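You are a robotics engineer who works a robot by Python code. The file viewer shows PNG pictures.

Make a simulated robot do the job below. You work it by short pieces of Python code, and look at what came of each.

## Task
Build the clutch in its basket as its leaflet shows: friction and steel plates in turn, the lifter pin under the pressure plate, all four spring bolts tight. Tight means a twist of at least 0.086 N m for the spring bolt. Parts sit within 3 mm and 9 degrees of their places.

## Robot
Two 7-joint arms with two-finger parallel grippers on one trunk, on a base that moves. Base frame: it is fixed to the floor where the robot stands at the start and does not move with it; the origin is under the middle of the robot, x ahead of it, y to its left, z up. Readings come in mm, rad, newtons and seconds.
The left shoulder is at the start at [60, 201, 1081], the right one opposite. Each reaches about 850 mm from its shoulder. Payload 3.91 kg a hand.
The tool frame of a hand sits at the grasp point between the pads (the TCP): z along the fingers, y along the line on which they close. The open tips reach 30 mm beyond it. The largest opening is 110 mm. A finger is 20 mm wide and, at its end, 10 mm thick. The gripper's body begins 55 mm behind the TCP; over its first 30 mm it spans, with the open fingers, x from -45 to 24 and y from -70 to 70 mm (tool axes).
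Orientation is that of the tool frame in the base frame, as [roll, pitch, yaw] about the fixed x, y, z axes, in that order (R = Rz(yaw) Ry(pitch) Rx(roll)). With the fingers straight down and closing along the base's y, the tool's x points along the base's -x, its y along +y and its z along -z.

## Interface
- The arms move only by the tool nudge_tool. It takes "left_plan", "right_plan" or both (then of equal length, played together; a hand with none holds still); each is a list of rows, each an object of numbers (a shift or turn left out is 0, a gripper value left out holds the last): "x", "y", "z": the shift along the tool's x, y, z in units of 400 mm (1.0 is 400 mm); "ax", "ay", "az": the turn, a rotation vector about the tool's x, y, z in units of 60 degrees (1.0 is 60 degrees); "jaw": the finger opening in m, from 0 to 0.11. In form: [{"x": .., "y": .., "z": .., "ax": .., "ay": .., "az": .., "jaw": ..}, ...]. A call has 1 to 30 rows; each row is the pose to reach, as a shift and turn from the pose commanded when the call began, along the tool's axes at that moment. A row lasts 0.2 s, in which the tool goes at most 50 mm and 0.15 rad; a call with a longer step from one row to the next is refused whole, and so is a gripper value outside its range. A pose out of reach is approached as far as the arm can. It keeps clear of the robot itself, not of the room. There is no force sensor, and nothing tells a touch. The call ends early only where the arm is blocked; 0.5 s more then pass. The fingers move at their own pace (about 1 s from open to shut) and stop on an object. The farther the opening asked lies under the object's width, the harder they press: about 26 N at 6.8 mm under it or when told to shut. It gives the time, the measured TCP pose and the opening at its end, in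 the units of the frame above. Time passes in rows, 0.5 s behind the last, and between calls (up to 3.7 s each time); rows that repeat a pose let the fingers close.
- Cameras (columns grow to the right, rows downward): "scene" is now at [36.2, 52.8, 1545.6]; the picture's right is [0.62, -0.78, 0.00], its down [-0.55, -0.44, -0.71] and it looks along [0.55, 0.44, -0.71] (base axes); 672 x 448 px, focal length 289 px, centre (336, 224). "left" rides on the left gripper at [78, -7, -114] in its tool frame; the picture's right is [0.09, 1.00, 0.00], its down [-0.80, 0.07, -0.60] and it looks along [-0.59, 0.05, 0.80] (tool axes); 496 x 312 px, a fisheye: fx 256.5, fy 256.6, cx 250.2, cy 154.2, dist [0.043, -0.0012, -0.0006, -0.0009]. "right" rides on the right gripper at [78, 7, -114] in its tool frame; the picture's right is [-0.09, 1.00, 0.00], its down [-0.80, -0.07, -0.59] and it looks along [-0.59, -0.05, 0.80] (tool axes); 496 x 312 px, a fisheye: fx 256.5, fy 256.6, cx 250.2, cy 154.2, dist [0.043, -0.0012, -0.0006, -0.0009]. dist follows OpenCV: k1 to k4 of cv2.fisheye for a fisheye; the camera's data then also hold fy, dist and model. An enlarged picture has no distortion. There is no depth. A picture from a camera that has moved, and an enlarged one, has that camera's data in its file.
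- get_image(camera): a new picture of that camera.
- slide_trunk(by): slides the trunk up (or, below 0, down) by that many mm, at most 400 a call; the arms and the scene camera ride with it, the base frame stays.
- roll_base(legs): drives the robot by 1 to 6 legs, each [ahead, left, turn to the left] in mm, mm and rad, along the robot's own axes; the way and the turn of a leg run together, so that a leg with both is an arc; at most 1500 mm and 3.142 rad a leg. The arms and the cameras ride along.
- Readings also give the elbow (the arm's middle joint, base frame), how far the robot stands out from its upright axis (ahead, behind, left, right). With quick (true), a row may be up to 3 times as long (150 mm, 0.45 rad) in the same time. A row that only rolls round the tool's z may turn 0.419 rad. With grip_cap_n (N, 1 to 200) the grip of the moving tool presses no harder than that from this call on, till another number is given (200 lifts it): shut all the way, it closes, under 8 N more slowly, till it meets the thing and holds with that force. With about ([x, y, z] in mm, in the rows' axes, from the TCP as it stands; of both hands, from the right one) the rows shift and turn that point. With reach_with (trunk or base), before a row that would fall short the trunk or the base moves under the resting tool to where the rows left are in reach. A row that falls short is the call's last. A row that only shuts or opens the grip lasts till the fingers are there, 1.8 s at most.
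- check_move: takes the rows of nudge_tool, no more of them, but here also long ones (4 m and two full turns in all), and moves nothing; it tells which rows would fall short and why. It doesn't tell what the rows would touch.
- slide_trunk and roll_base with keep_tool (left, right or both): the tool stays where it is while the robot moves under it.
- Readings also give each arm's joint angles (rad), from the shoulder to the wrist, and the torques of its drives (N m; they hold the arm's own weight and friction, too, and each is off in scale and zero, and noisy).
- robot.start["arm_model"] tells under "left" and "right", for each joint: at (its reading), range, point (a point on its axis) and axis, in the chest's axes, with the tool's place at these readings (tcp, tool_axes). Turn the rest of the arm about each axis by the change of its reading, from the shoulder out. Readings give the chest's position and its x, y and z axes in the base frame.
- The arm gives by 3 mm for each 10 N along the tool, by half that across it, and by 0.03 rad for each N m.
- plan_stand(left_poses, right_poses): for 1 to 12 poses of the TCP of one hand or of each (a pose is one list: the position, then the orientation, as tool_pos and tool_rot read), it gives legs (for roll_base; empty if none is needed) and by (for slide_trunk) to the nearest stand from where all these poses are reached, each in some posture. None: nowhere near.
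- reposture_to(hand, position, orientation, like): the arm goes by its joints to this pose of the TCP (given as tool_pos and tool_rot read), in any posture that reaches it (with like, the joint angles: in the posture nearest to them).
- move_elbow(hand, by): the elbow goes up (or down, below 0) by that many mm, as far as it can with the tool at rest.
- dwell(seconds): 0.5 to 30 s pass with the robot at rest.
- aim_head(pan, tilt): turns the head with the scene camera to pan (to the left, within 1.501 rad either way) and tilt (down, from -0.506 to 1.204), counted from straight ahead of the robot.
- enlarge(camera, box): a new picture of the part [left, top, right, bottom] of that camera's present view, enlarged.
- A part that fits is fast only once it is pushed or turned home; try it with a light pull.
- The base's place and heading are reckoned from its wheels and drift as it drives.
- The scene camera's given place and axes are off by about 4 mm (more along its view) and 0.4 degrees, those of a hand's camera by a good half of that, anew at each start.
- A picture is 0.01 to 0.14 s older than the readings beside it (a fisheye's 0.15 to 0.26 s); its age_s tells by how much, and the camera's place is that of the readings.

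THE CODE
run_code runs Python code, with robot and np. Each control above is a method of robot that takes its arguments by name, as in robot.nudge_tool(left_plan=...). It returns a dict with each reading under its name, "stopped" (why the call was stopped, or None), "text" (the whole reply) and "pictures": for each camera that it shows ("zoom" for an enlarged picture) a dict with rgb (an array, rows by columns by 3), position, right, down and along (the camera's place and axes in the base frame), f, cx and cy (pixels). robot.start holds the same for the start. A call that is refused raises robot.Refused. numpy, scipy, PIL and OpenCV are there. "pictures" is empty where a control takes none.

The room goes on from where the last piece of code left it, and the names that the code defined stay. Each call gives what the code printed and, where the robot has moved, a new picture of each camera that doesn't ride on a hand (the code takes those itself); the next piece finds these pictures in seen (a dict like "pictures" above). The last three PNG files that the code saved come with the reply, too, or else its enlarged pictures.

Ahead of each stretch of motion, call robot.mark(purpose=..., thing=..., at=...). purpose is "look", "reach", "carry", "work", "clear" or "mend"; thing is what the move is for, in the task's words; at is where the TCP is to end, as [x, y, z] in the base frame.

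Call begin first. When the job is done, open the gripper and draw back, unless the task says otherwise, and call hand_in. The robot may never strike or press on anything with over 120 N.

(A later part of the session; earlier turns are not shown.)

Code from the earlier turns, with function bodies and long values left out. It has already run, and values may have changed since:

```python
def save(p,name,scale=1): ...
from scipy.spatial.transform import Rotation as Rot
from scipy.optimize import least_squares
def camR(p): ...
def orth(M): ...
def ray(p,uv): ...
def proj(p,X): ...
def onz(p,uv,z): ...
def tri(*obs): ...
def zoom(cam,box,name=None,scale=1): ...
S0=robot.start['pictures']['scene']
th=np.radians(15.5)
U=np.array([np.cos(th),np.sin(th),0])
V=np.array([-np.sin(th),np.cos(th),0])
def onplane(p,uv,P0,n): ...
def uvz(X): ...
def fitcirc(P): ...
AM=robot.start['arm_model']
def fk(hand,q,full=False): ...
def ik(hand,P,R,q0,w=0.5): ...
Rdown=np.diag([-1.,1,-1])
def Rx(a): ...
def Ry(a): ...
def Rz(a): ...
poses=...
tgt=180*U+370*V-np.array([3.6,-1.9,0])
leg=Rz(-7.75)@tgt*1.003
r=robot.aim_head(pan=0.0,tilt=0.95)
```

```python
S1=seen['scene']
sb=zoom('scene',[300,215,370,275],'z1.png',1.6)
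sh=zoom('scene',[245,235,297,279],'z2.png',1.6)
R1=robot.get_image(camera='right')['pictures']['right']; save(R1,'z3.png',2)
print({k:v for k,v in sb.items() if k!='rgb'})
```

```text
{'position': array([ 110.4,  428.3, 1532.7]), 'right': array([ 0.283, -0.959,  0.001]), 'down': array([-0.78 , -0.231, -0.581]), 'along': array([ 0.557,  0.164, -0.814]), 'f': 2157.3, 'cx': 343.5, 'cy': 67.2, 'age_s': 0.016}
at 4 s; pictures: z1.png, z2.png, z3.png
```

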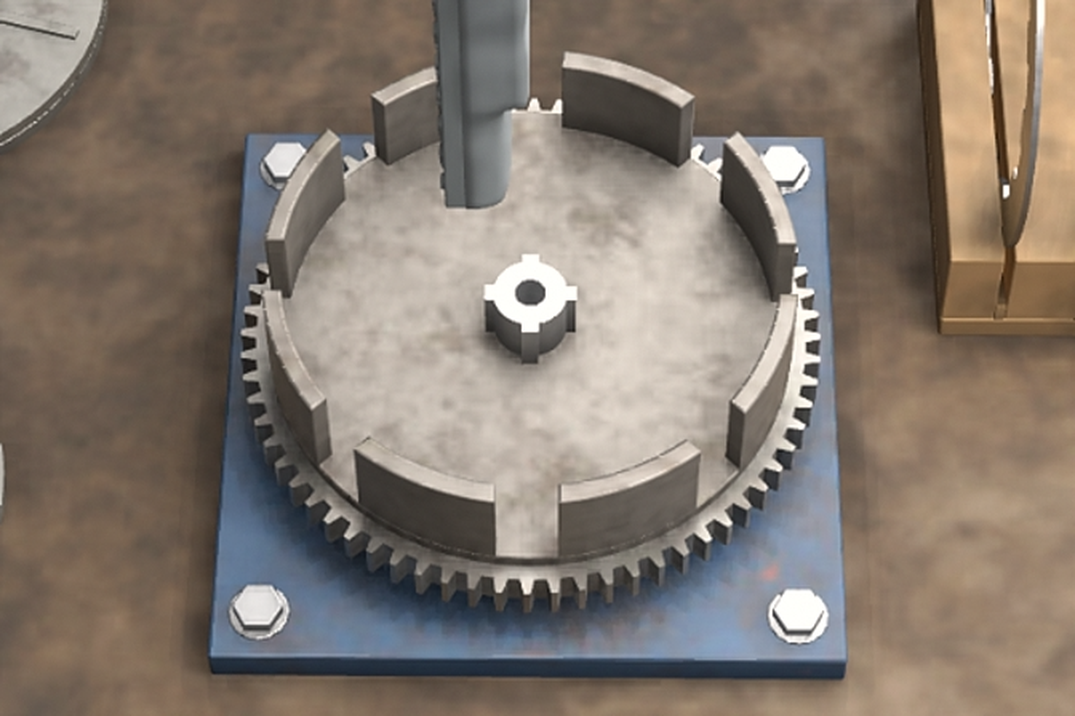

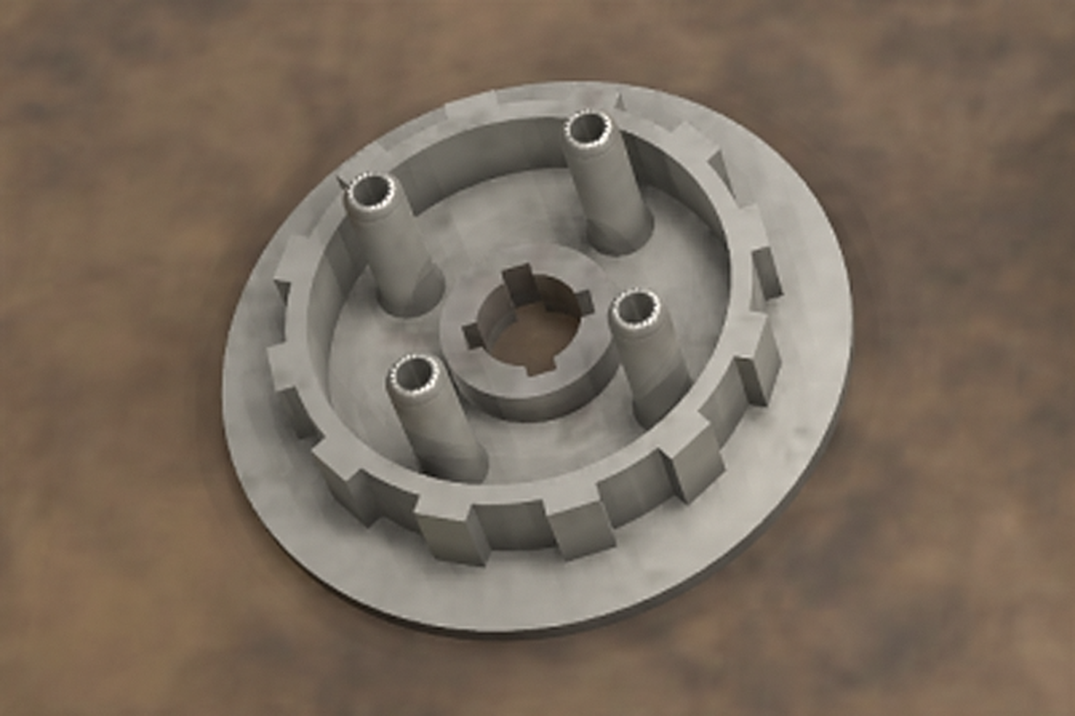

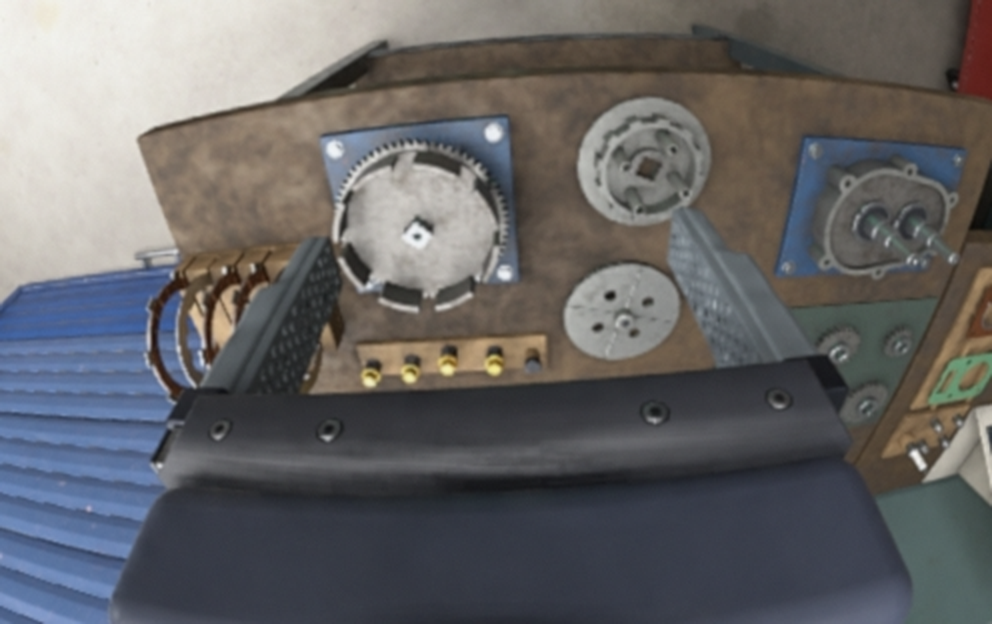

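```python
rb=zoom('right',[155,52,265,162],'z1.png',2)
rh=zoom('right',[285,44,361,120],'z2.png',2)
rp=zoom('right',[278,122,344,188],'z3.png',2)
```

```text
at 4 s; pictures: z1.png, z2.png, z3.png
```

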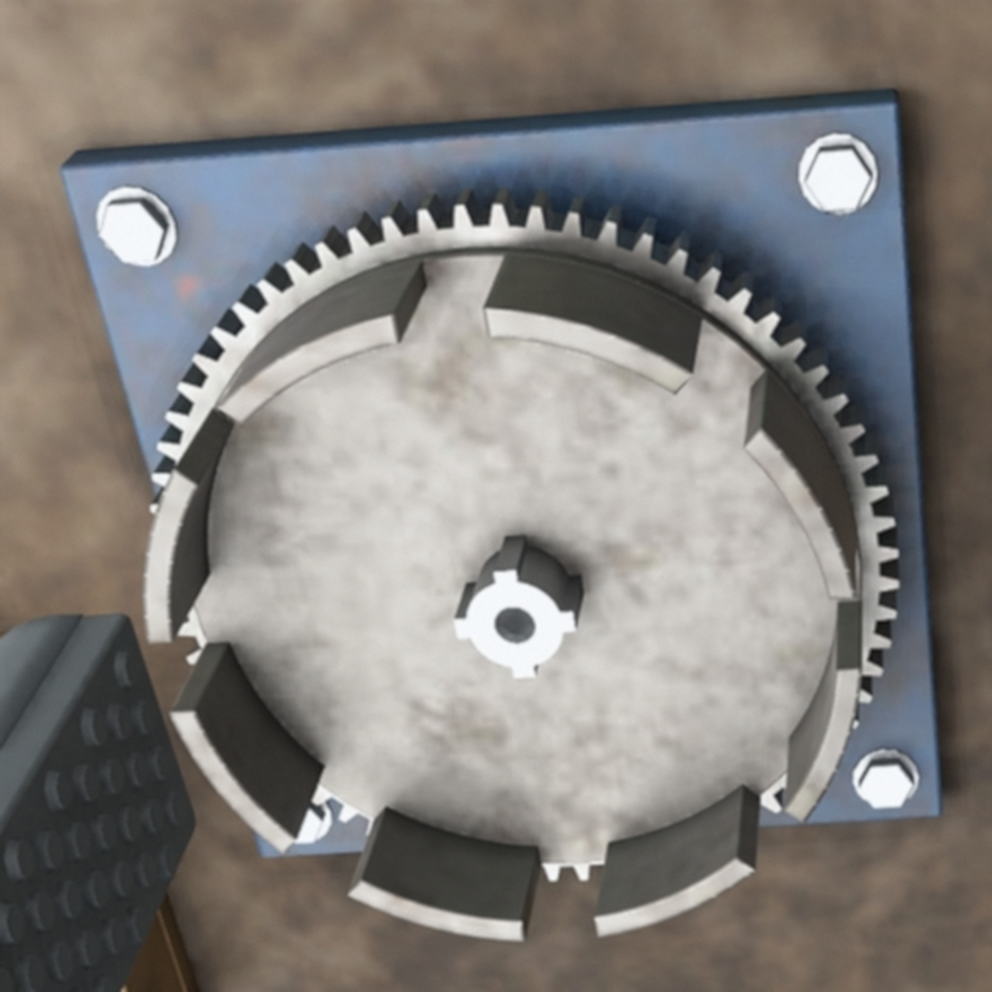

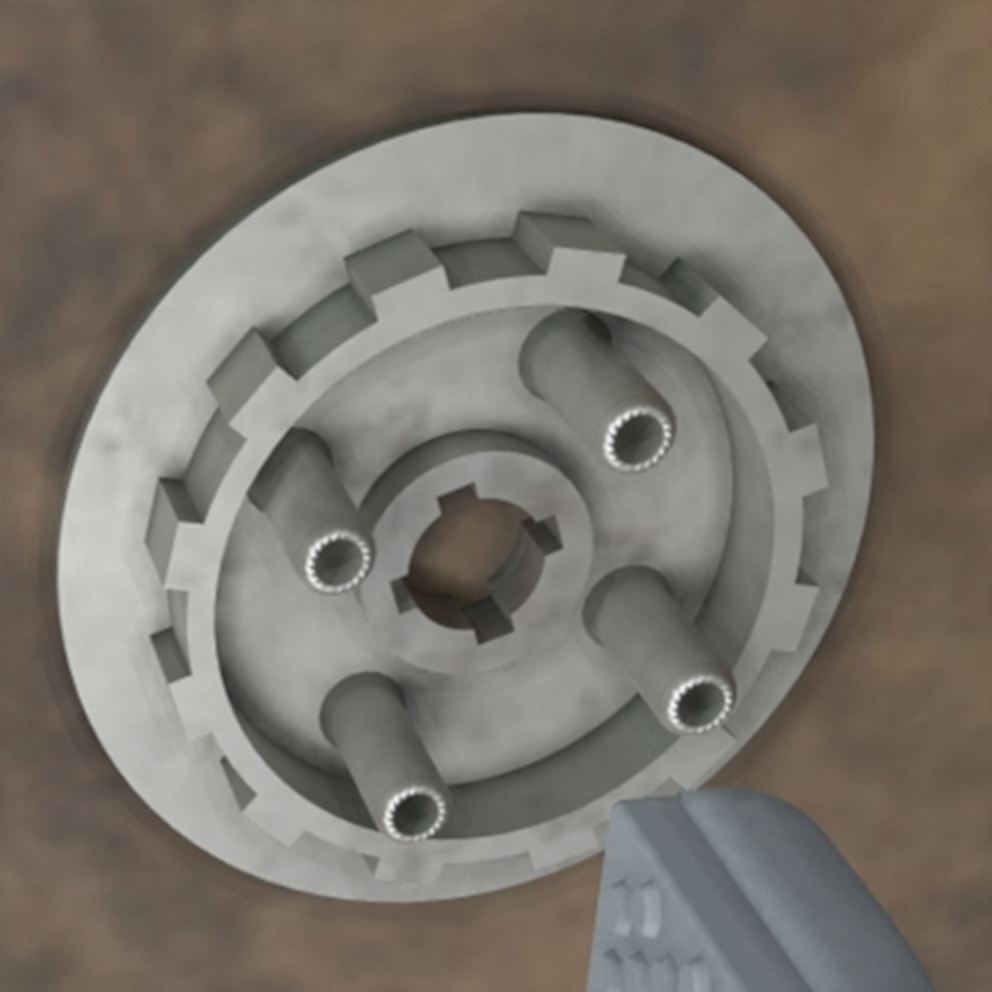

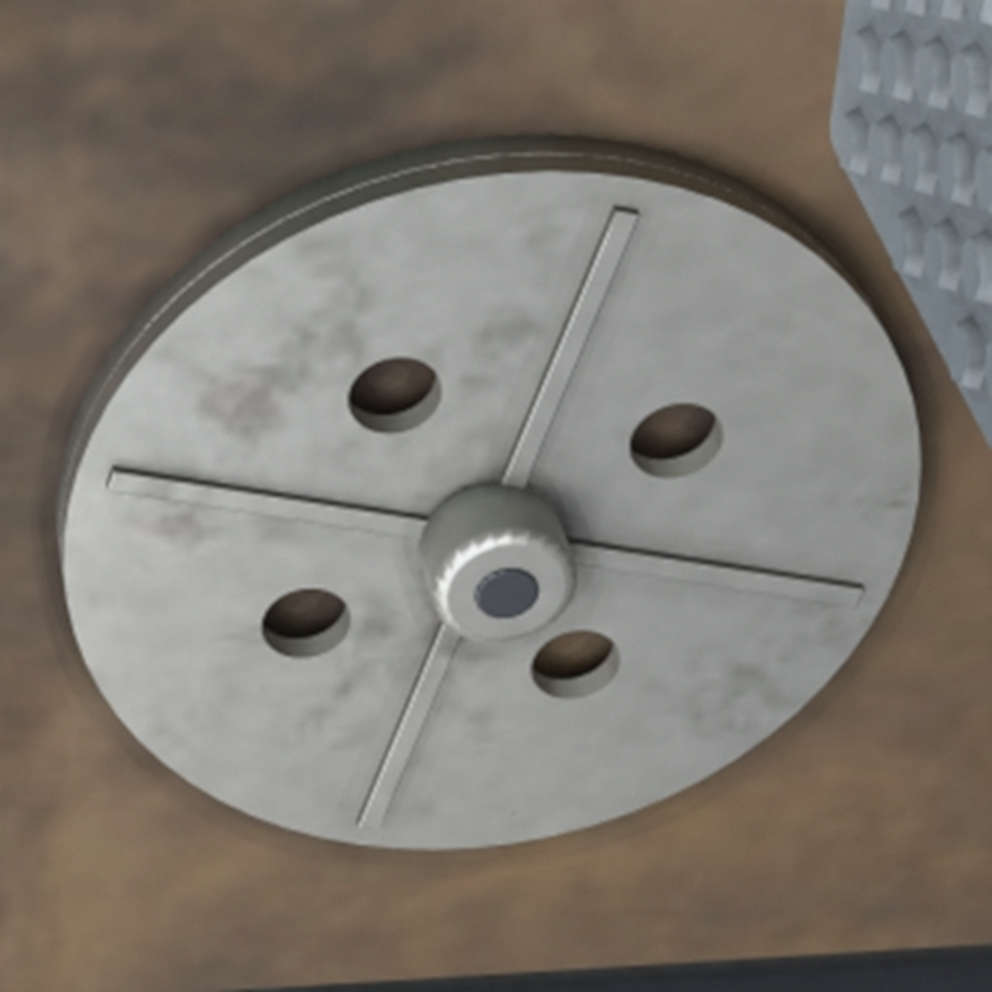

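```python
rbo=zoom('right',[175,135,280,225],'z1.png',2)
sr=zoom('scene',[360,188,430,250],'z2.png',1.6)
L1=robot.get_image(camera='left')['pictures']['left']; save(L1,'z3.png',2)
```

```text
at 4 s; pictures: z1.png, z2.png, z3.png
```

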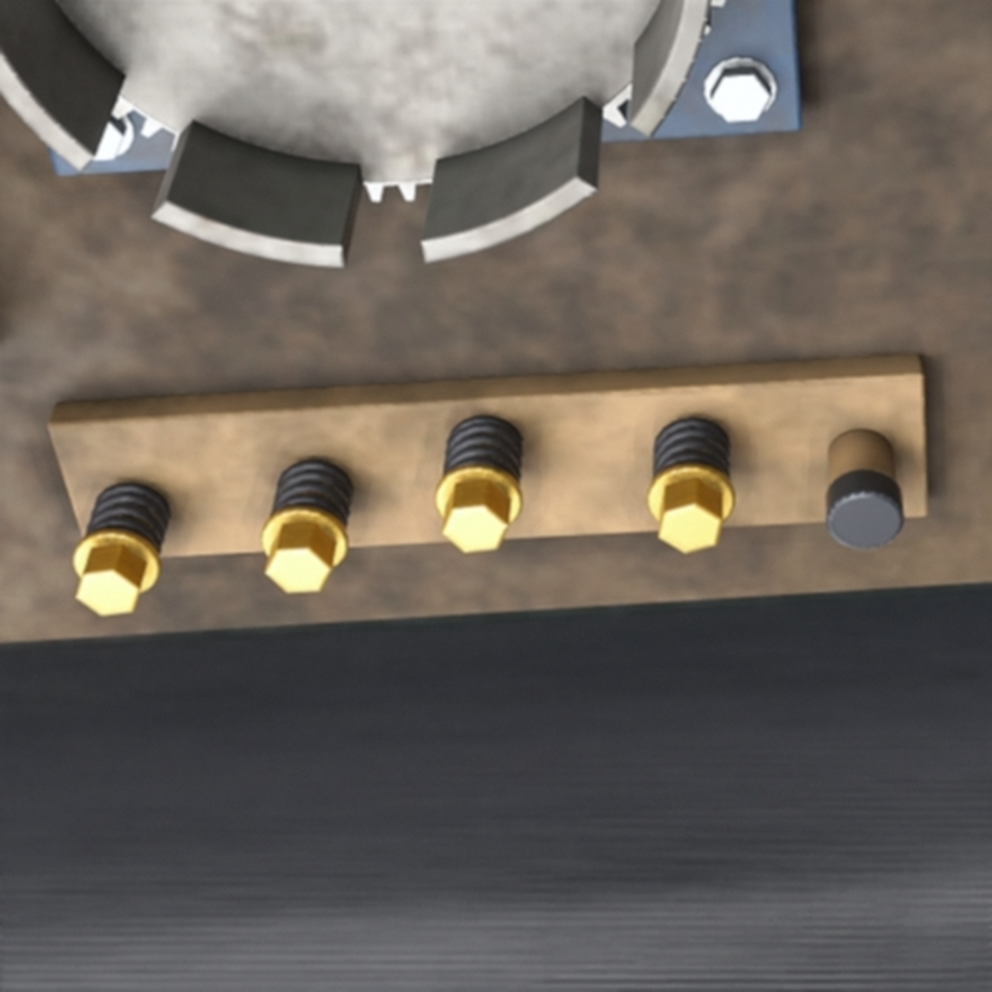

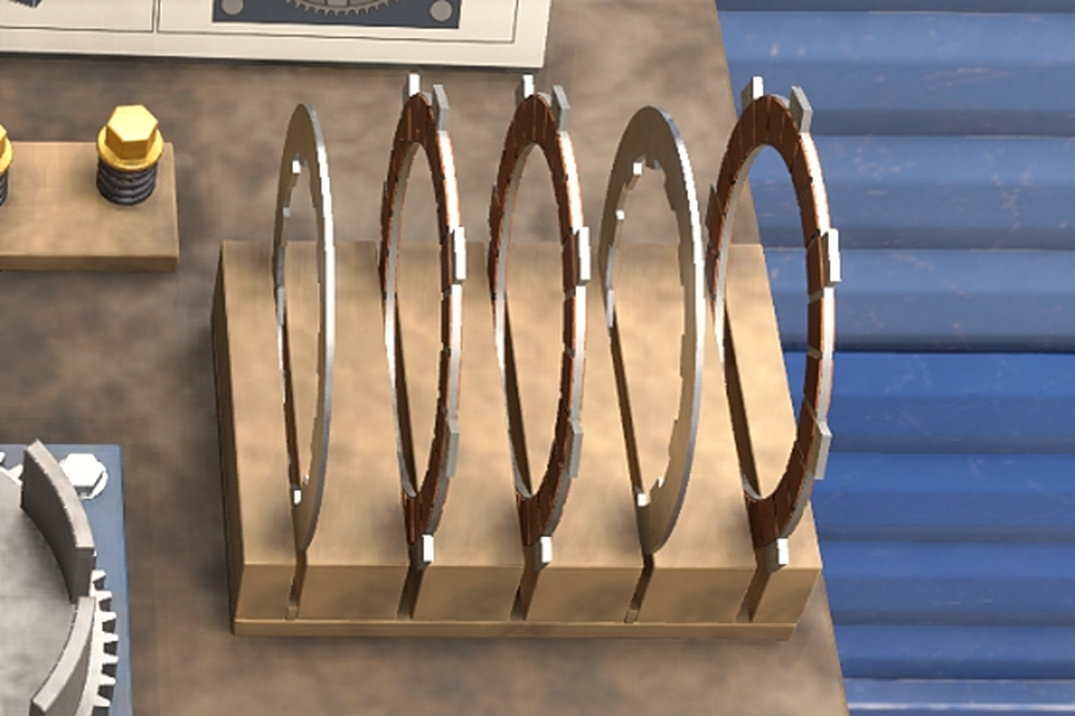

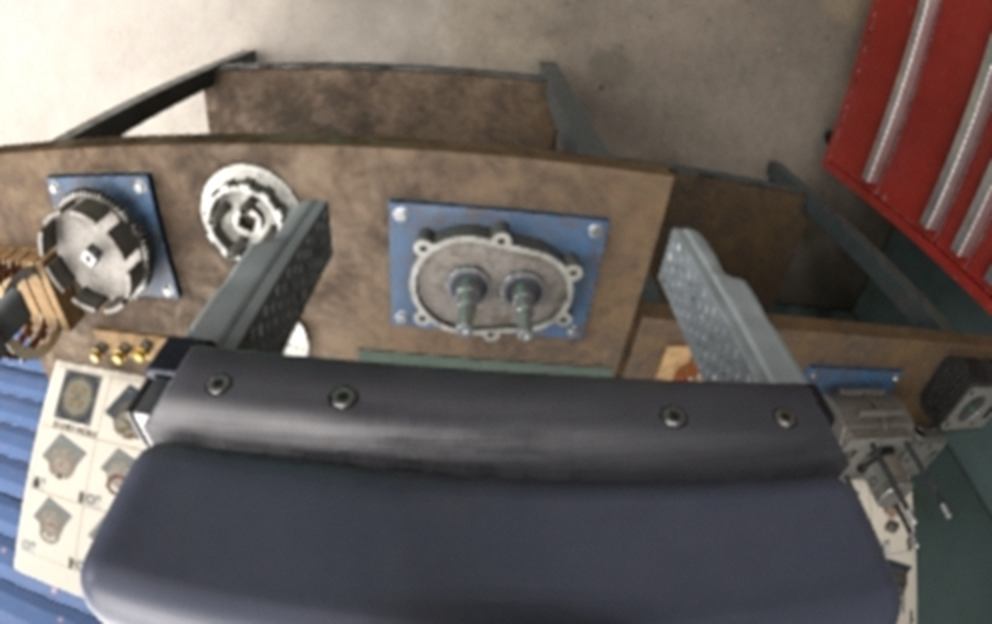

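```python
lb=zoom('left',[12,80,96,164],'z1.png',2)
lh=zoom('left',[95,78,155,138],'z2.png',2)
print(lb['f'],lh['f'],rb['f'],rh['f'],sb['f'],sh['f'])
```

```text
786.4 1590.1 1060.1 1425.3 2157.3 2941.7
at 4 s; pictures: z1.png, z2.png
```

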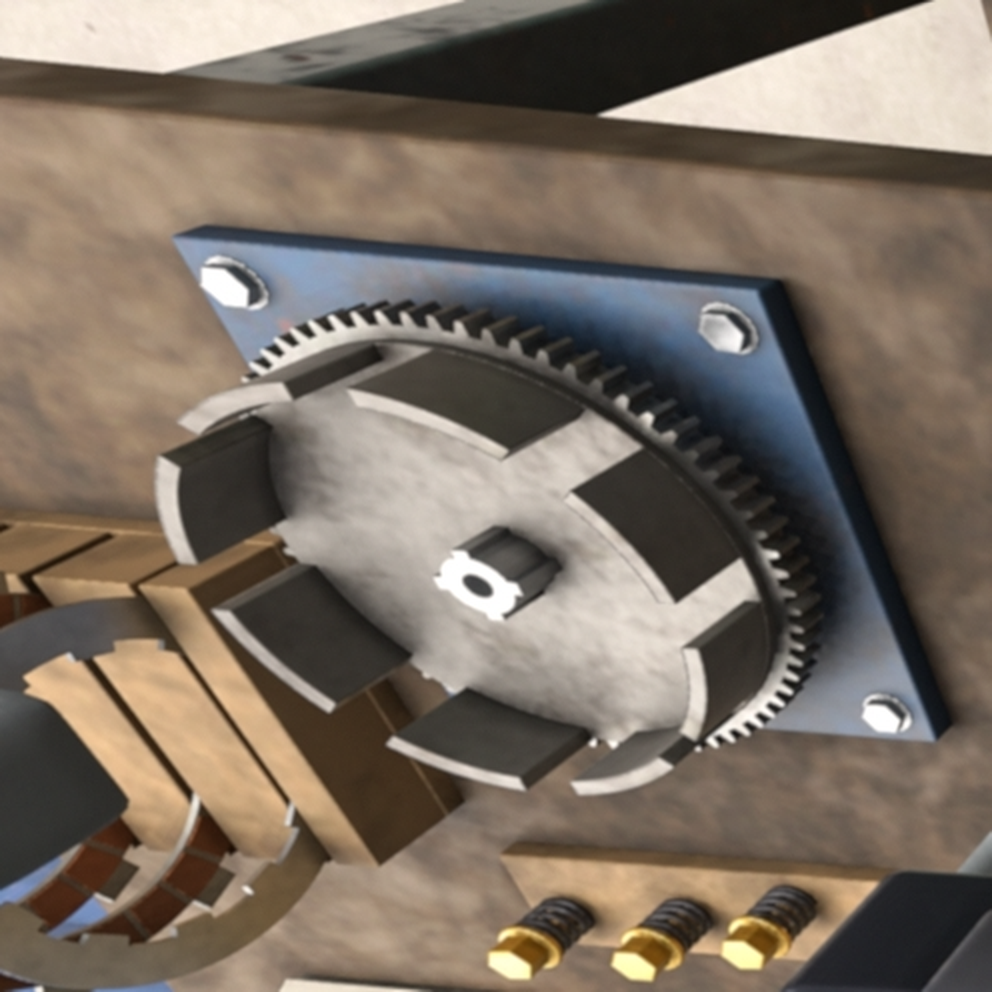

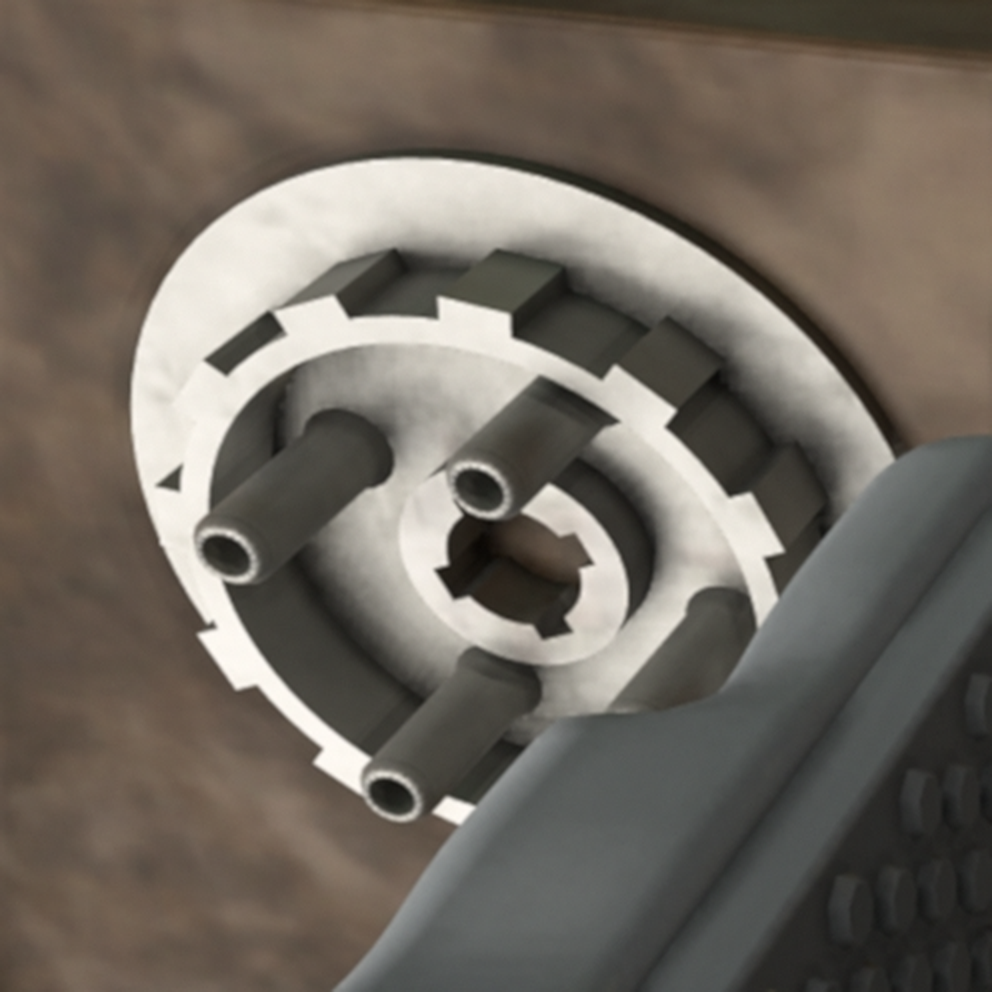

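```python
PAR={}   # name -> value
PRI={}   # name -> (mean, sigma)
def par(n,v,s=None):
    PAR[n]=float(v)
    if s is not None: PRI[n]=(float(v),s)
OBS=[]
for c,(st,sr_) in dict(scene=(3.,0.3),left=(1.5,0.18),right=(1.5,0.18)).items():
    for i in range(3): par(f'{c}_t{i}',0,st); par(f'{c}_r{i}',0,sr_)
def corr(p,c,g=None,P=None):
    P=PAR if P is None else P
    q=dict(p); R=orth(camR(p)); t=np.array([P[f'{c}_t{i}'] for i in range(3)]); r=np.array([P[f'{c}_r{i}'] for i in range(3)])
    if g is not None and f'{g}_t0' in P:
        t=t+np.array([P[f'{g}_t{i}'] for i in range(3)]); r=r+np.array([P[f'{g}_r{i}'] for i in range(3)])
    q['position']=np.array(p['position'])+R.T@t
    R2=Rot.from_rotvec(np.radians(r)).as_matrix()@R
    q['right'],q['down'],q['along']=R2
    return q
def group(g,st=0.4,sr=0.06):
    if f'{g}_t0' not in PAR:
        for i in range(3): par(f'{g}_t{i}',0,st); par(f'{g}_r{i}',0,sr)
def ob(p,c,g,s,items,sig=1.2):
    group(g); OBS.append((p,c,g,[f for f,_ in items],np.array([uv for _,uv in items],float)/s,sig/s))
def solve(free=None,verbose=True,obs=None):
    obs=OBS if obs is None else obs
    names=list(PAR) if free is None else free
    x0=np.array([PAR[n] for n in names])
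    def res(x,split=False):
        P=dict(PAR); P.update(zip(names,x)); out=[]
        for p,c,g,fs,uv,sg in obs:
            out.append(((proj(corr(p,c,g,P),np.array([f(P) for f in fs]))-uv)/sg).ravel())
        if split: return out
        out.append(np.array([(P[n]-PRI[n][0])/PRI[n][1] for n in names if n in PRI]))
        return np.concatenate(out)
    s=least_squares(res,x0,loss='soft_l1',f_scale=2.0,x_scale='jac')
    PAR.update(zip(names,map(float,s.x)))
    sd=np.sqrt(np.diag(np.linalg.pinv(s.jac.T@s.jac)))
    if verbose:
        for o,r in zip(obs,res(s.x,True)): print(o[2],len(r)//2,'rms',np.sqrt((r**2).mean()).round(2),'max',np.abs(r).max().round(1),'at',np.abs(r).argmax()//2)
    return dict(zip(names,sd))
def show(sd,names): print(', '.join(f'{n}={PAR[n]:.2f}±{sd.get(n,0):.2f}' for n in names))
def loc(P,o,x,y,z):
    a=np.radians(P[o+'a']); return np.array([P[o+'x']+x*np.cos(a)-y*np.sin(a),P[o+'y']+x*np.sin(a)+y*np.cos(a),z])
def pol(P,o,ang,r,t,z):
    a=np.radians(ang); return loc(P,o,r*np.cos(a)-t*np.sin(a),r*np.sin(a)+t*np.cos(a),z)
for n,v in dict(bx=515,by=545,ba=16,zt=818,bw=71,bh=6,bbo=61,bbh=12,sz=45,Ro=61,Ri=57,sw=7,top=48,fl=20,hx=435,hy=700,ha=32,pr=23,pz=36,tr=43,tw=4.5,dz=20,fz=3).items(): par(n,v)
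cT=lambda sx,sy:(lambda P:loc(P,'b',sx*P['bw'],sy*P['bw'],P['zt']+P['bh']))
cB=lambda sx,sy:(lambda P:loc(P,'b',sx*P['bw'],sy*P['bw'],P['zt']))
bo=lambda sx,sy:(lambda P:loc(P,'b',sx*P['bbo'],sy*P['bbo'],P['zt']+P['bbh']))
shaft=lambda P:loc(P,'b',0,0,P['zt']+P['sz'])
def sl(ang,side,R='Ro',z='top'):  # side +1: counter-clockwise side of slot
    return lambda P:pol(P,'b',ang,np.sqrt(P[R]**2-P['sw']**2),side*P['sw'],P['zt']+P[z])
def post(ang,o='h',z0='zt'): return lambda P:pol(P,o,ang,P['pr'],0,P[z0]+P['pz'])
def tooth(ang,side,z='dz',o='h',z0='zt'): return lambda P:pol(P,o,ang,P['tr'],side*P['tw'],P[z0]+P[z])
ob(sb,'scene','S1',1.6,[(cT(-1,1),(210,657)),(cT(-1,-1),(846,661)),(cT(1,1),(247,134)),(cT(1,-1),(824,138)),(cB(-1,1),(211,672)),(cB(-1,-1),(845,677)),
 (bo(-1,1),(258,606)),(bo(-1,-1),(799,608)),(bo(1,1),(286,158)),(bo(1,-1),(785,161)),(shaft,(531,291)),
 (sl(180,-1),(495,500)),(sl(180,-1,'Ri'),(495,485)),(sl(180,1),(560,501)),(sl(180,1,'Ri'),(560,486)),
 (sl(135,1),(356,450)),(sl(135,1,'Ri'),(369,437)),(sl(135,-1),(314,411)),(sl(135,-1,'Ri'),(326,399)),
 (sl(225,-1),(700,453)),(sl(225,-1,'Ri'),(688,440)),(sl(225,1),(742,413)),(sl(225,1,'Ri'),(730,401)),
 (sl(0,-1),(565,52)),(sl(0,-1,'Ri'),(563,66)),(sl(180,-1,'Ro','fl'),(496,556)),(sl(180,1,'Ro','fl'),(559,557))])
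ob(rb,'right','R1',2,[(cT(-1,-1),(62,168)),(cT(-1,1),(895,101)),(cT(1,1),(941,815)),(cT(1,-1),(261,857)),(cB(-1,-1),(76,150)),(cB(-1,1),(897,89)),
 (bo(-1,-1),(133,230)),(bo(-1,1),(838,178)),(bo(1,1),(887,783)),(shaft,(515,624)),
 (sl(180,1),(395,316)),(sl(180,1,'Ri'),(399,342)),(sl(180,-1),(486,308)),(sl(180,-1,'Ri'),(489,335)),
 (sl(135,1),(695,371)),(sl(135,1,'Ri'),(678,392)),(sl(135,-1),(762,429)),(sl(135,-1,'Ri'),(745,448)),
 (sl(0,-1),(523,940)),(sl(0,-1,'Ri'),(523,922)),(sl(0,1),(598,936)),(sl(0,1,'Ri'),(596,918)),(sl(180,1,'Ro','fl'),(422,259)),(sl(180,-1,'Ro','fl'),(503,256))])
ob(lb,'left','L1',2,[(cT(-1,-1),(174,237)),(cT(-1,1),(759,289)),(cT(1,1),(936,740)),(cB(-1,-1),(205,226)),(cB(-1,1),(779,280)),(cB(1,1),(953,722)),
 (bo(-1,-1),(224,284)),(bo(-1,1),(722,331)),(bo(1,1),(881,716)),(shaft,(478,585)),(sl(135,1),(509,450)),(sl(135,1,'Ri'),(502,459)),(sl(135,-1),(574,490)),(sl(135,-1,'Ri'),(566,498))])
ob(sh,'scene','S1',1.6,[(post(135),(415,374)),(post(225),(636,308)),(post(45),(371,190)),(post(315),(588,129)),
 (tooth(165,-1),(415,511)),(tooth(165,1),(467,519)),(tooth(195,-1),(548,514)),(tooth(195,1),(601,501)),
 (tooth(165,-1,'fz'),(435,558)),(tooth(165,1,'fz'),(485,566)),(tooth(195,-1,'fz'),(566,560)),(tooth(195,1,'fz'),(616,546))])
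ob(rh,'right','R1',2,[(post(135),(638,437)),(post(225),(337,561)),(post(45),(700,703)),(post(315),(414,812)),
 (tooth(165,1),(555,247)),(tooth(165,-1),(625,254)),(tooth(195,1),(372,295)),(tooth(195,-1),(443,265)),
 (tooth(165,1,'fz'),(520,211)),(tooth(165,-1,'fz'),(590,218)),(tooth(195,1,'fz'),(345,259)),(tooth(195,-1,'fz'),(412,229))])
ob(lh,'left','L1',2,[(post(135),(478,487)),(post(225),(226,552)),(post(315),(392,794)),
 (tooth(165,1),(440,297)),(tooth(165,-1),(512,314)),(tooth(195,1),(274,309)),(tooth(195,-1),(335,295)),(tooth(135,1),(615,364)),(tooth(135,-1),(677,407))])
sd=solve(); show(sd,[n for n in PAR if not n[0].isupper() or n in('Ro','Ri')])
```

```text
S1 27 rms 0.82 max 2.5 at 21
R1 24 rms 1.15 max 2.8 at 23
L1 14 rms 1.15 max 2.7 at 12
S1 12 rms 12.79 max 37.9 at 0
R1 12 rms 18.07 max 55.2 at 0
L1 9 rms 15.59 max 40.5 at 0
scene_t0=4.62±2.01, scene_r0=0.27±0.12, scene_t1=-0.21±1.60, scene_r1=-0.01±0.12, scene_t2=2.35±2.22, scene_r2=-0.17±0.12, left_t0=0.45±1.39, left_r0=0.16±0.11, left_t1=0.31±1.18, left_r1=0.20±0.12, left_t2=-0.36±1.17, left_r2=0.06±0.12, right_t0=0.45±1.30, right_r0=-0.03±0.10, right_t1=-0.35±1.15, right_r1=-0.10±0.11, right_t2=-0.19±1.21, right_r2=-0.01±0.11, bx=511.43±1.94, by=545.56±1.48, ba=15.83±0.13, zt=820.45±2.69, bw=71.24±0.40, bh=8.43±0.27, bbo=60.80±0.34, bbh=12.68±0.28, sz=49.05±0.43, Ro=60.00±0.35, Ri=55.96±0.32, sw=6.92±0.06, top=59.58±0.43, fl=35.10±0.47, hx=436.10±1.61, hy=709.06±1.23, ha=23.76±0.28, pr=26.17±0.63, pz=40.03±0.98, tr=41.67±0.25, tw=4.35±0.05, dz=20.42±0.47, fz=4.54±0.51
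at 4 s; pictures: none, as the robot has not moved
```

```python
del OBS[3:]
par('pa',15); par('kr',11); par('kw',2.3); par('kz',14); par('ka',15)
def post(ang,o='h',z0='zt'): return lambda P:pol(P,o,ang+P['pa'],P['pr'],0,P[z0]+P['pz'])
def key(ang,side,o='h',z0='zt'): return lambda P:pol(P,o,ang+P['ka'],P['kr'],side*P['kw'],P[z0]+P['kz'])
ob(sh,'scene','S1',1.6,[(post(135),(415,374)),(post(225),(636,308)),(post(45),(371,190)),(post(315),(588,129)),
 (tooth(165,-1),(415,511)),(tooth(165,1),(467,519)),(tooth(195,-1),(548,514)),(tooth(195,1),(601,501)),
 (tooth(165,-1,'fz'),(435,558)),(tooth(165,1,'fz'),(485,566)),(tooth(195,-1,'fz'),(566,560)),(tooth(195,1,'fz'),(616,546)),
 (key(0,1),(501,271)),(key(0,-1),(528,262)),(key(180,-1),(529,377)),(key(180,1),(556,369)),(key(90,-1),(461,326)),(key(90,1),(467,349))])
ob(rh,'right','R1',2,[(post(135),(638,437)),(post(225),(337,561)),(post(45),(700,703)),(post(315),(414,812)),
 (tooth(165,1),(555,247)),(tooth(165,-1),(625,254)),(tooth(195,1),(372,295)),(tooth(195,-1),(443,265)),
 (tooth(165,1,'fz'),(520,211)),(tooth(165,-1,'fz'),(590,218)),(tooth(195,1,'fz'),(345,259)),(tooth(195,-1,'fz'),(412,229)),
 (key(0,1),(514,630)),(key(0,-1),(478,645)),(key(180,-1),(474,482)),(key(180,1),(438,497)),(key(90,-1),(564,547)),(key(90,1),(554,515))])
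ob(lh,'left','L1',2,[(post(135),(478,487)),(post(225),(226,552)),(post(315),(392,794)),
 (tooth(165,1),(440,297)),(tooth(165,-1),(512,314)),(tooth(195,1),(274,309)),(tooth(195,-1),(335,295)),(tooth(135,1),(615,364)),(tooth(135,-1),(677,407))])
sd=solve(); show(sd,[n for n in PAR if not n[0].isupper() or n in('Ro','Ri')])
cr=lambda p:corr(p,'right','R1'); cs=lambda p:corr(p,'scene','S1'); cl=lambda p:corr(p,'left','L1')
zt=PAR['zt']
print('flange',fitcirc([onz(cr(rh),np.array(p)/2,zt+PAR['fz'])[:2] for p in [(550,113),(760,186),(875,440),(810,650),(400,902),(180,835),(58,580),(130,340),(300,182)]]))
print('drum in',fitcirc([onz(cr(rh),np.array(p)/2,zt+PAR['dz'])[:2] for p in [(560,305),(700,360),(774,540),(750,660),(500,836),(300,795),(216,630),(250,490),(400,340)]]))
print('drum root',fitcirc([onz(cr(rh),np.array(p)/2,zt+PAR['dz'])[:2] for p in [(500,280),(660,294),(802,540),(188,640),(220,480),(335,347),(480,862)]]))
print('bore',fitcirc([onz(cr(rh),np.array(p)/2,zt+PAR['kz'])[:2] for p in [(500,499),(420,533),(425,613),(535,587)]]))
print('boss',fitcirc([onz(cr(rh),np.array(p)/2,zt+PAR['kz'])[:2] for p in [(500,450),(594,545),(385,503),(450,676)]]))
print('shaft',fitcirc([onz(cr(rb),np.array(p)/2,zt+PAR['sz'])[:2] for p in [(548,592),(478,596),(484,660),(556,652)]]), 'key',onz(cr(rb),(505/2,571/2),zt+PAR['sz'])-onz(cr(rb),(526/2,677/2),zt+PAR['sz']),onz(cr(rb),(494/2,572/2),zt+PAR['sz'])-onz(cr(rb),(516/2,571/2),zt+PAR['sz']))
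print('shaft hole',fitcirc([onz(cr(rb),np.array(p)/2,zt+PAR['sz'])[:2] for p in [(494,624),(535,624),(515,607),(515,642)]]))
```

```text
S1 27 rms 0.83 max 2.6 at 21
R1 24 rms 1.15 max 2.8 at 23
L1 14 rms 0.95 max 2.4 at 12
S1 18 rms 0.75 max 1.9 at 5
R1 18 rms 0.59 max 2.0 at 9
L1 9 rms 0.84 max 1.8 at 8
scene_t0=4.63±1.98, scene_r0=0.24±0.11, scene_t1=0.85±1.61, scene_r1=-0.00±0.12, scene_t2=2.48±2.22, scene_r2=-0.08±0.12, left_t0=0.42±1.39, left_r0=0.09±0.10, left_t1=1.28±1.26, left_r1=0.11±0.11, left_t2=-0.90±1.19, left_r2=-0.08±0.11, right_t0=0.41±1.30, right_r0=-0.03±0.10, right_t1=-1.01±1.21, right_r1=-0.12±0.11, right_t2=0.29±1.21, right_r2=0.07±0.11, bx=511.53±1.96, by=545.53±1.48, ba=15.90±0.13, zt=819.15±2.68, bw=71.33±0.40, bh=8.47±0.27, bbo=60.89±0.34, bbh=12.72±0.28, sz=49.18±0.43, Ro=60.08±0.35, Ri=56.04±0.32, sw=6.93±0.06, top=59.71±0.43, fl=35.17±0.47, hx=436.68±1.64, hy=707.21±1.21, ha=20.72±0.14, pr=25.94±0.15, pz=36.06±0.46, tr=41.66±0.24, tw=4.34±0.04, dz=20.16±0.44, fz=3.96±0.43, pa=15.19±0.14, kr=10.92±0.08, kw=2.36±0.05, kz=12.72±0.44, ka=15.16±0.30
flange (array([436.625, 707.046]), np.float64(53.319803296495415), array([-0.038,  0.243,  0.272, -0.461,  0.055,  0.197, -0.13 ,  0.131, -0.272]))
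drum in (array([437.036, 707.914]), np.float64(35.577081322683576), array([ 0.046, -0.387, -0.54 ,  0.874, -0.217, -0.132, -0.002,  0.028,  0.312]))
drum root (array([436.93 , 707.418]), np.float64(39.03247336559967), array([-0.247,  0.138, -0.06 , -0.228,  0.203,  0.111,  0.08 ]))
bore (array([436.562, 707.138]), np.float64(8.815114680703664), array([-0.136,  0.158, -0.122,  0.097]))
boss (array([436.857, 706.989]), np.float64(15.280683429719812), array([-0.141,  0.096,  0.108, -0.064]))
shaft (array([511.716, 545.616]), np.float64(8.690051200865504), array([ 0.399, -0.393,  0.356, -0.397])) key [-19.88   -5.797   0.   ] [ 0.95 -3.65  0.  ]
shaft hole (array([511.393, 545.418]), np.float64(3.488969983636565), array([ 0.061,  0.064, -0.066, -0.062]))
at 4 s; pictures: none, as the robot has not moved
```

```python
TH=15.9; O=np.array([511.5,545.5,0]); RB=Rz(TH); U=RB[:,0]; V=RB[:,1]
def W(p): return O+RB@np.array(p,float)
def Bn(X): return RB.T@(np.array(X,float)-O)
print('hub',Bn([PAR['hx'],PAR['hy'],zt]))
s=1.6; c=cs(sr)
nl=Bn(onz(c,(234/s,634/s),zt)); nr=Bn(onz(c,(794/s,640/s),zt)); print('rack',nl,nr)
print('rack top NL',Bn(onplane(c,(243/s,564/s),W(nl),U)),'NR',Bn(onplane(c,(821/s,569/s),W(nl),U)))
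for p in [(292,619),(405,619),(519,620),(631,622),(744,623)]: print('slot',Bn(onplane(c,np.array(p)/s,W(nl),U)))
print('far',Bn(onz(c,(222/s,240/s),zt+30)),Bn(onz(c,(762/s,245/s),zt+30)))
print('leaflet foot',Bn(onz(c,(545/s,68/s),zt)),Bn(onz(c,(0/s,62/s),zt)))
print('leaflet top',Bn(tri((cs(S1),(259,89)),(corr(S0,'scene'),(297,104)))[0]),Bn(tri((cs(S1),(407,92)),(corr(S0,'scene'),(404,125)))[0]))
print('table corners',[Bn(onz(cs(S1),p,zt)) for p in [(428,281),(126,280),(404,153)]])
print('bolt4',[ (Bn(X),e) for X,e in [tri((c,(132/s,122/s)),(cr(rbo),(107/2,593/2)),(cl(lb),(511/2,962/2)))]])
print('bolt3',[ (Bn(X),e) for X,e in [tri((cr(rbo),(298/2,570/2)),(cl(lb),(636/2,964/2)))]])
print('bolt2',[ (Bn(X),e) for X,e in [tri((cr(rbo),(474/2,528/2)),(cl(lb),(743/2,953/2)))]])
print('strip',[ (Bn(X),e) for X,e in [tri((cr(rbo),(49/2,422/2)),(cl(lb),(501/2,857/2)),(c,(179/s,259/s)))]])
# pressure plate
for zz in (6,8,10):
    print('pp',zz,fitcirc([Bn(onz(cr(rp),np.array(p)/2,zt+zz))[:2] for p in [(550,171),(800,236),(921,470),(800,700),(440,850),(200,787),(63,560),(160,340),(330,218)]]))
print([Bn(onz(cr(rp),np.array(p)/2,zt+8)) for p in [(395,395),(676,440),(575,663),(305,623)]])
```

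```text
hub [-27.653 176.02  819.151]
rack [ 20.214 -98.422 819.151] [  19.623 -237.732  819.151]
rack top NL [ 20.214 -97.608 851.365] NR [  20.214 -237.041  850.941]
slot [  20.214 -112.094  826.415]
slot [  20.214 -139.985  826.789]
slot [  20.214 -168.17   826.699]
slot [  20.214 -195.946  826.134]
slot [  20.214 -223.89   826.04 ]
far [121.48  -98.325 849.151] [ 120.999 -238.171  849.151]
leaflet foot [ 207.604 -196.65   819.151] [208.557 -43.27  819.151]
leaflet top [ 377.511  219.556 1078.171] [ 359.513 -201.738 1081.229]
table corners [array([ -96.753, -248.447,  819.151]), array([-100.53 ,  551.59 ,  819.151]), array([ 405.383, -249.096,  819.151])]
bolt4 [(array([158.396, -76.293, 852.494]), [0.08, 0.2, 0.23])]
bolt3 [(array([155.424, -36.238, 852.062]), [0.02, 0.02])]
bolt2 [(array([146.079,   1.277, 852.625]), [0.09, 0.09])]
strip [(array([135.508, -89.472, 825.015]), [0.4, 1.55, 1.22])]
pp 6 (array([116.256, 165.073]), np.float64(54.079975420174264), array([-0.068,  0.551,  0.145, -0.812,  0.482,  0.028,  0.173, -0.426, -0.086]))
pp 8 (array([114.702, 164.575]), np.float64(53.78745992323658), array([-0.068,  0.548,  0.144, -0.808,  0.479,  0.028,  0.172, -0.424, -0.086]))
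pp 10 (array([113.148, 164.076]), np.float64(53.49494442629911), array([-0.067,  0.545,  0.143, -0.803,  0.476,  0.028,  0.171, -0.421, -0.085]))
[array([ 92.363, 151.579, 827.151]), array([101.824, 186.984, 827.151]), array([137.131, 177.46 , 827.151]), array([127.835, 141.951, 827.151])]
at 4 s; pictures: none, as the robot has not moved
```

```python
from scipy.interpolate import CubicSpline, PchipInterpolator
from scipy.spatial.transform import RotationSpline, Slerp
LAST=r
def eul(e): return Rot.from_euler('xyz',e).as_matrix()
def meas(h,r=None):
    r=LAST if r is None else r
    return np.array(r[h+'_tool_pos'],float),eul(r[h+'_tool_rot'])
CMD={h:meas(h) for h in('left','right')}
JAW={'left':0.11,'right':0.11}
def down(yaw=0): return Rz(TH+yaw)@Rdown
def path(h,wps,step=38,astep=0.125,n=None,nmin=2,ease=True):
    """wps: list of (P,R[,jaw]); gives list of (P,R,jaw)"""
    Ps=[CMD[h][0]]+[np.array(w[0],float) for w in wps]; Rs=[CMD[h][1]]+[w[1] for w in wps]
    Js=[JAW[h]]
    for w in wps: Js.append(w[2] if len(w)>2 and w[2] is not None else Js[-1])
    cost=[max(np.linalg.norm(Ps[i+1]-Ps[i])/step,Rot.from_matrix(Rs[i+1]@Rs[i].T).magnitude()/astep,1e-3) for i in range(len(wps))]
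    t=np.r_[0,np.cumsum(cost)]
    fp=PchipInterpolator(t,np.array(Ps)); fr=Slerp(t,Rot.from_matrix(Rs))
    N=n or max(nmin,int(np.ceil(t[-1]))+(2 if ease and t[-1]>2 else 0))
    while True:
        w=np.ones(N)
        if ease and N>4: w[0]=w[-1]=0.35; w[1]=w[-2]=0.75
        s=np.minimum(np.cumsum(w)/w.sum()*t[-1],t[-1])
        P=fp(s); R=fr(s).as_matrix(); J=np.interp(s,t,Js)
        dP=np.linalg.norm(np.diff(np.r_[[Ps[0]],P],axis=0),axis=1).max()
        RR=[Rs[0]]+list(R); dR=max(Rot.from_matrix(RR[i+1]@RR[i].T).magnitude() for i in range(N))
        if (dP<=max(step*1.25,1) and dP<49 and dR<max(0.147,astep*1.04)) or n: break
        N+=1
    return [(P[i],R[i],float(J[i])) for i in range(N)]
def rows(h,pl):
    P0,R0=CMD[h]; out=[]
    for P,R,j in pl:
        d=R0.T@(P-P0)/400; a=np.degrees(Rot.from_matrix(R0.T@R).as_rotvec())/60
        out.append(dict(x=float(d[0]),y=float(d[1]),z=float(d[2]),ax=float(a[0]),ay=float(a[1]),az=float(a[2]),jaw=float(np.clip(j,0,0.11))))
    return out
def status(hs=('left','right')):
    for h in hs:
        P,R=meas(h); e=RB.T@(P-CMD[h][0]); a=np.degrees(RB.T@Rot.from_matrix(R@CMD[h][1].T).as_rotvec())
        print(h,'B',Bn(P).round(1),'meas-cmd',e.round(1),a.round(2),'w',LAST[h+'_grip_width'],'q',np.round(LAST[h+'_joint angles'],2),'tq',LAST[h+'_joint torques'])
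def play(left=None,right=None,quiet=False,**kw):
    global LAST
    pl={h:p for h,p in(('left',left),('right',right)) if p}
    N=max(len(p) for p in pl.values())
    for h in pl: pl[h]=pl[h]+[pl[h][-1]]*(N-len(pl[h]))
    for i in range(0,N,30):
        LAST=robot.nudge_tool(**{h+'_plan':rows(h,p[i:i+30]) for h,p in pl.items()},**kw)
        if LAST['stopped']:
            print('STOPPED',LAST['stopped'],LAST['text'])
            for h in pl: CMD[h]=meas(h)
            return False
        for h,p in pl.items(): q=p[i:i+30][-1]; CMD[h]=(q[0].copy(),q[1].copy()); JAW[h]=q[2]
    if not quiet: print('t',LAST['time_s'],'rows',N,'chest',LAST['chest position']); status(pl.keys())
    return True
def check(left=None,right=None):
    pl={h:p for h,p in(('left',left),('right',right)) if p}
    for h,p in pl.items(): print(h,len(p),robot.check_move(**{h+'_plan':rows(h,p[:30])})['text'])
def mark(purpose,thing,P): robot.mark(purpose=purpose,thing=thing,at=[round(float(x),1) for x in P])
HUBY=PAR['ha']+PAR['ka']-TH; print(HUBY)
hubP=np.array([PAR['hx'],PAR['hy'],0])
RsideR=RB@Rx(90)@Rdown; RsideL=RB@Rx(-90)@Rdown
pr_=path('right',[(W((20,-260,1050)),RB@Rx(60)@Rdown,0.07),(W((71,-325,940)),RsideR,0.045)])
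pl_=path('left',[(hubP+[0,0,925],down(HUBY),0.102)],n=len(pr_))
check(pl_,pr_)
```

```text
19.989122188125442
left 16 every row is in reach
right 16 every row is in reach
at 4 s; pictures: scene
```

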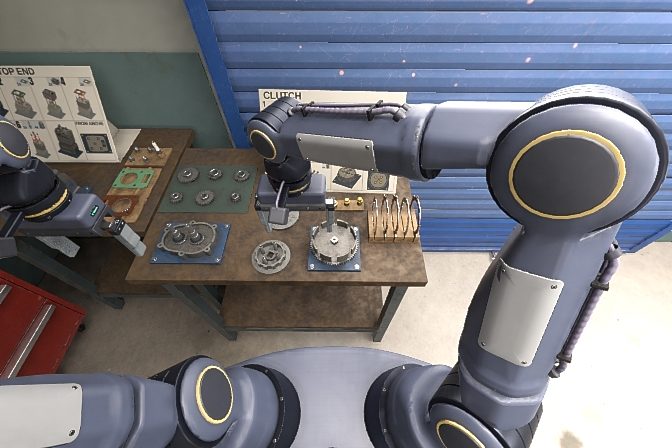

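```python
mark('reach','clutch hub',hubP+[0,0,925])
play(pl_,pr_)
L2=robot.get_image(camera='left')['pictures']['left']; R2=robot.get_image(camera='right')['pictures']['right']
save(L2,'z1.png',2); save(R2,'z2.png',2)
```

```text
t 9.2 rows 16 chest [69.9, 414.3, 1080.7]
left B [-28.1 174.7 926.2] meas-cmd [-0.5 -1.3  1.2] [-0.16  0.18 -0.22] w 101.9 q [-0.06  0.58  0.07  1.9  -0.55  0.79  0.86] tq [-5.56, -9.87, 2.65, -3.85, -0.03, -0.03, -0.01]
right B [  70.  -325.5  938.5] meas-cmd [-1.  -0.5 -1.5] [0.39 0.11 0.12] w 45.0 q [ 0.74  1.19  0.2   0.88  0.78  1.86 -0.67] tq [-5.04, -19.85, 3.41, -3.1, 0.9, 0.72, 0.01]
at 9 s; pictures: scene, z1.png, z2.png
```

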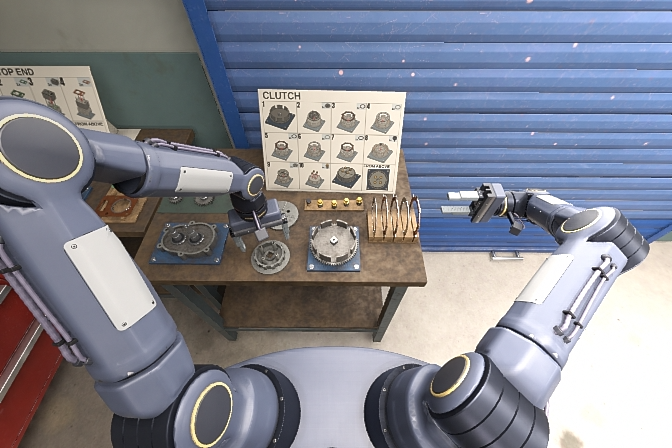

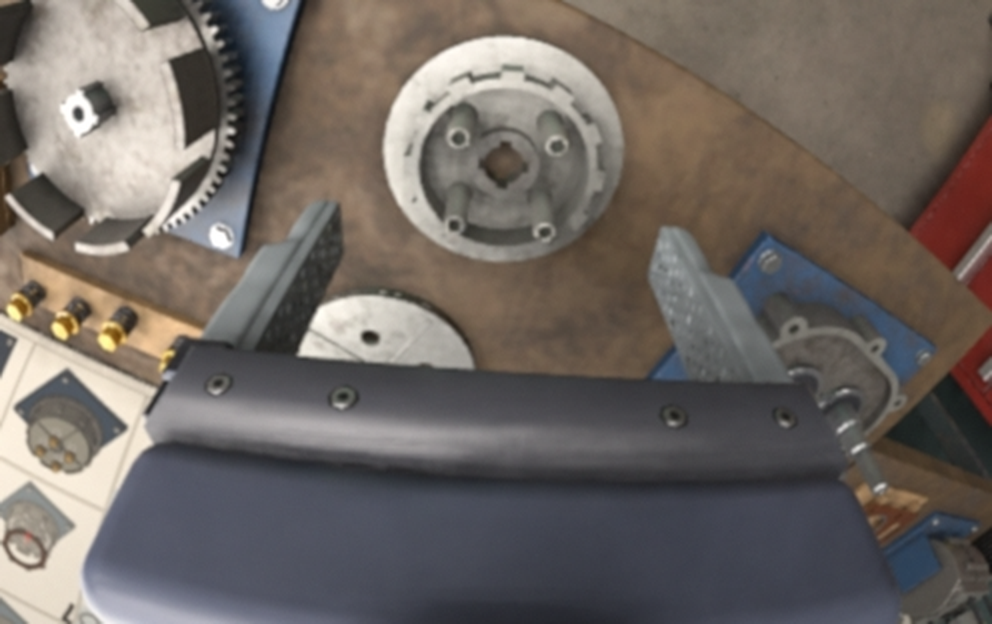

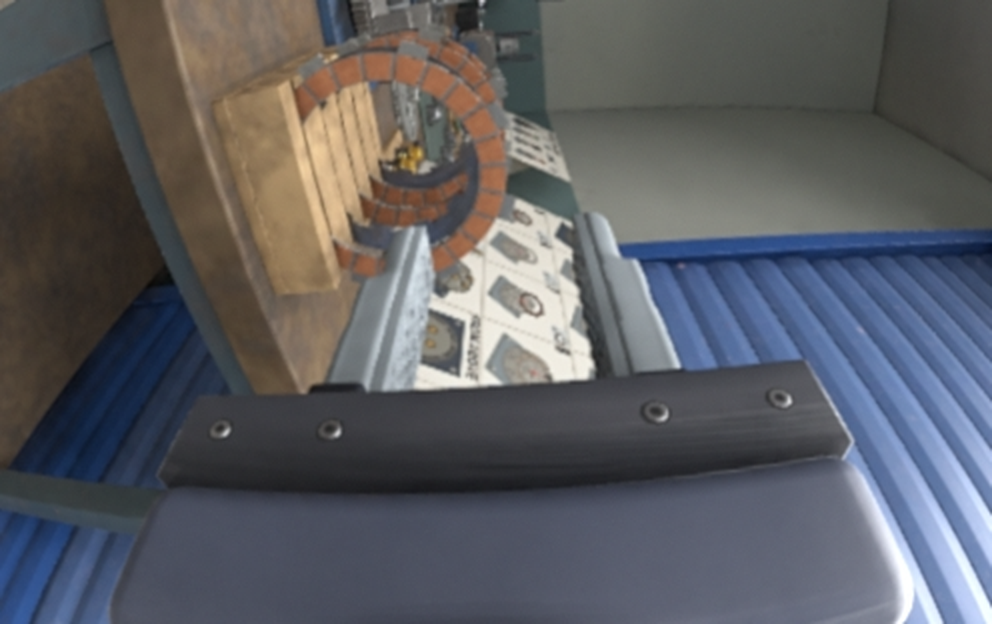

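```python
S2=seen['scene']
zoom('scene',[258,88,410,198],'z1.png',1.7)
sbo=zoom('scene',[300,180,368,226],'z2.png',1.6)
lh2=zoom('left',[186,10,318,142],'z3.png',2)
lb2=zoom('left',[0,0,150,150])
```

```text
at 9 s; pictures: z1.png, z2.png, z3.png
```

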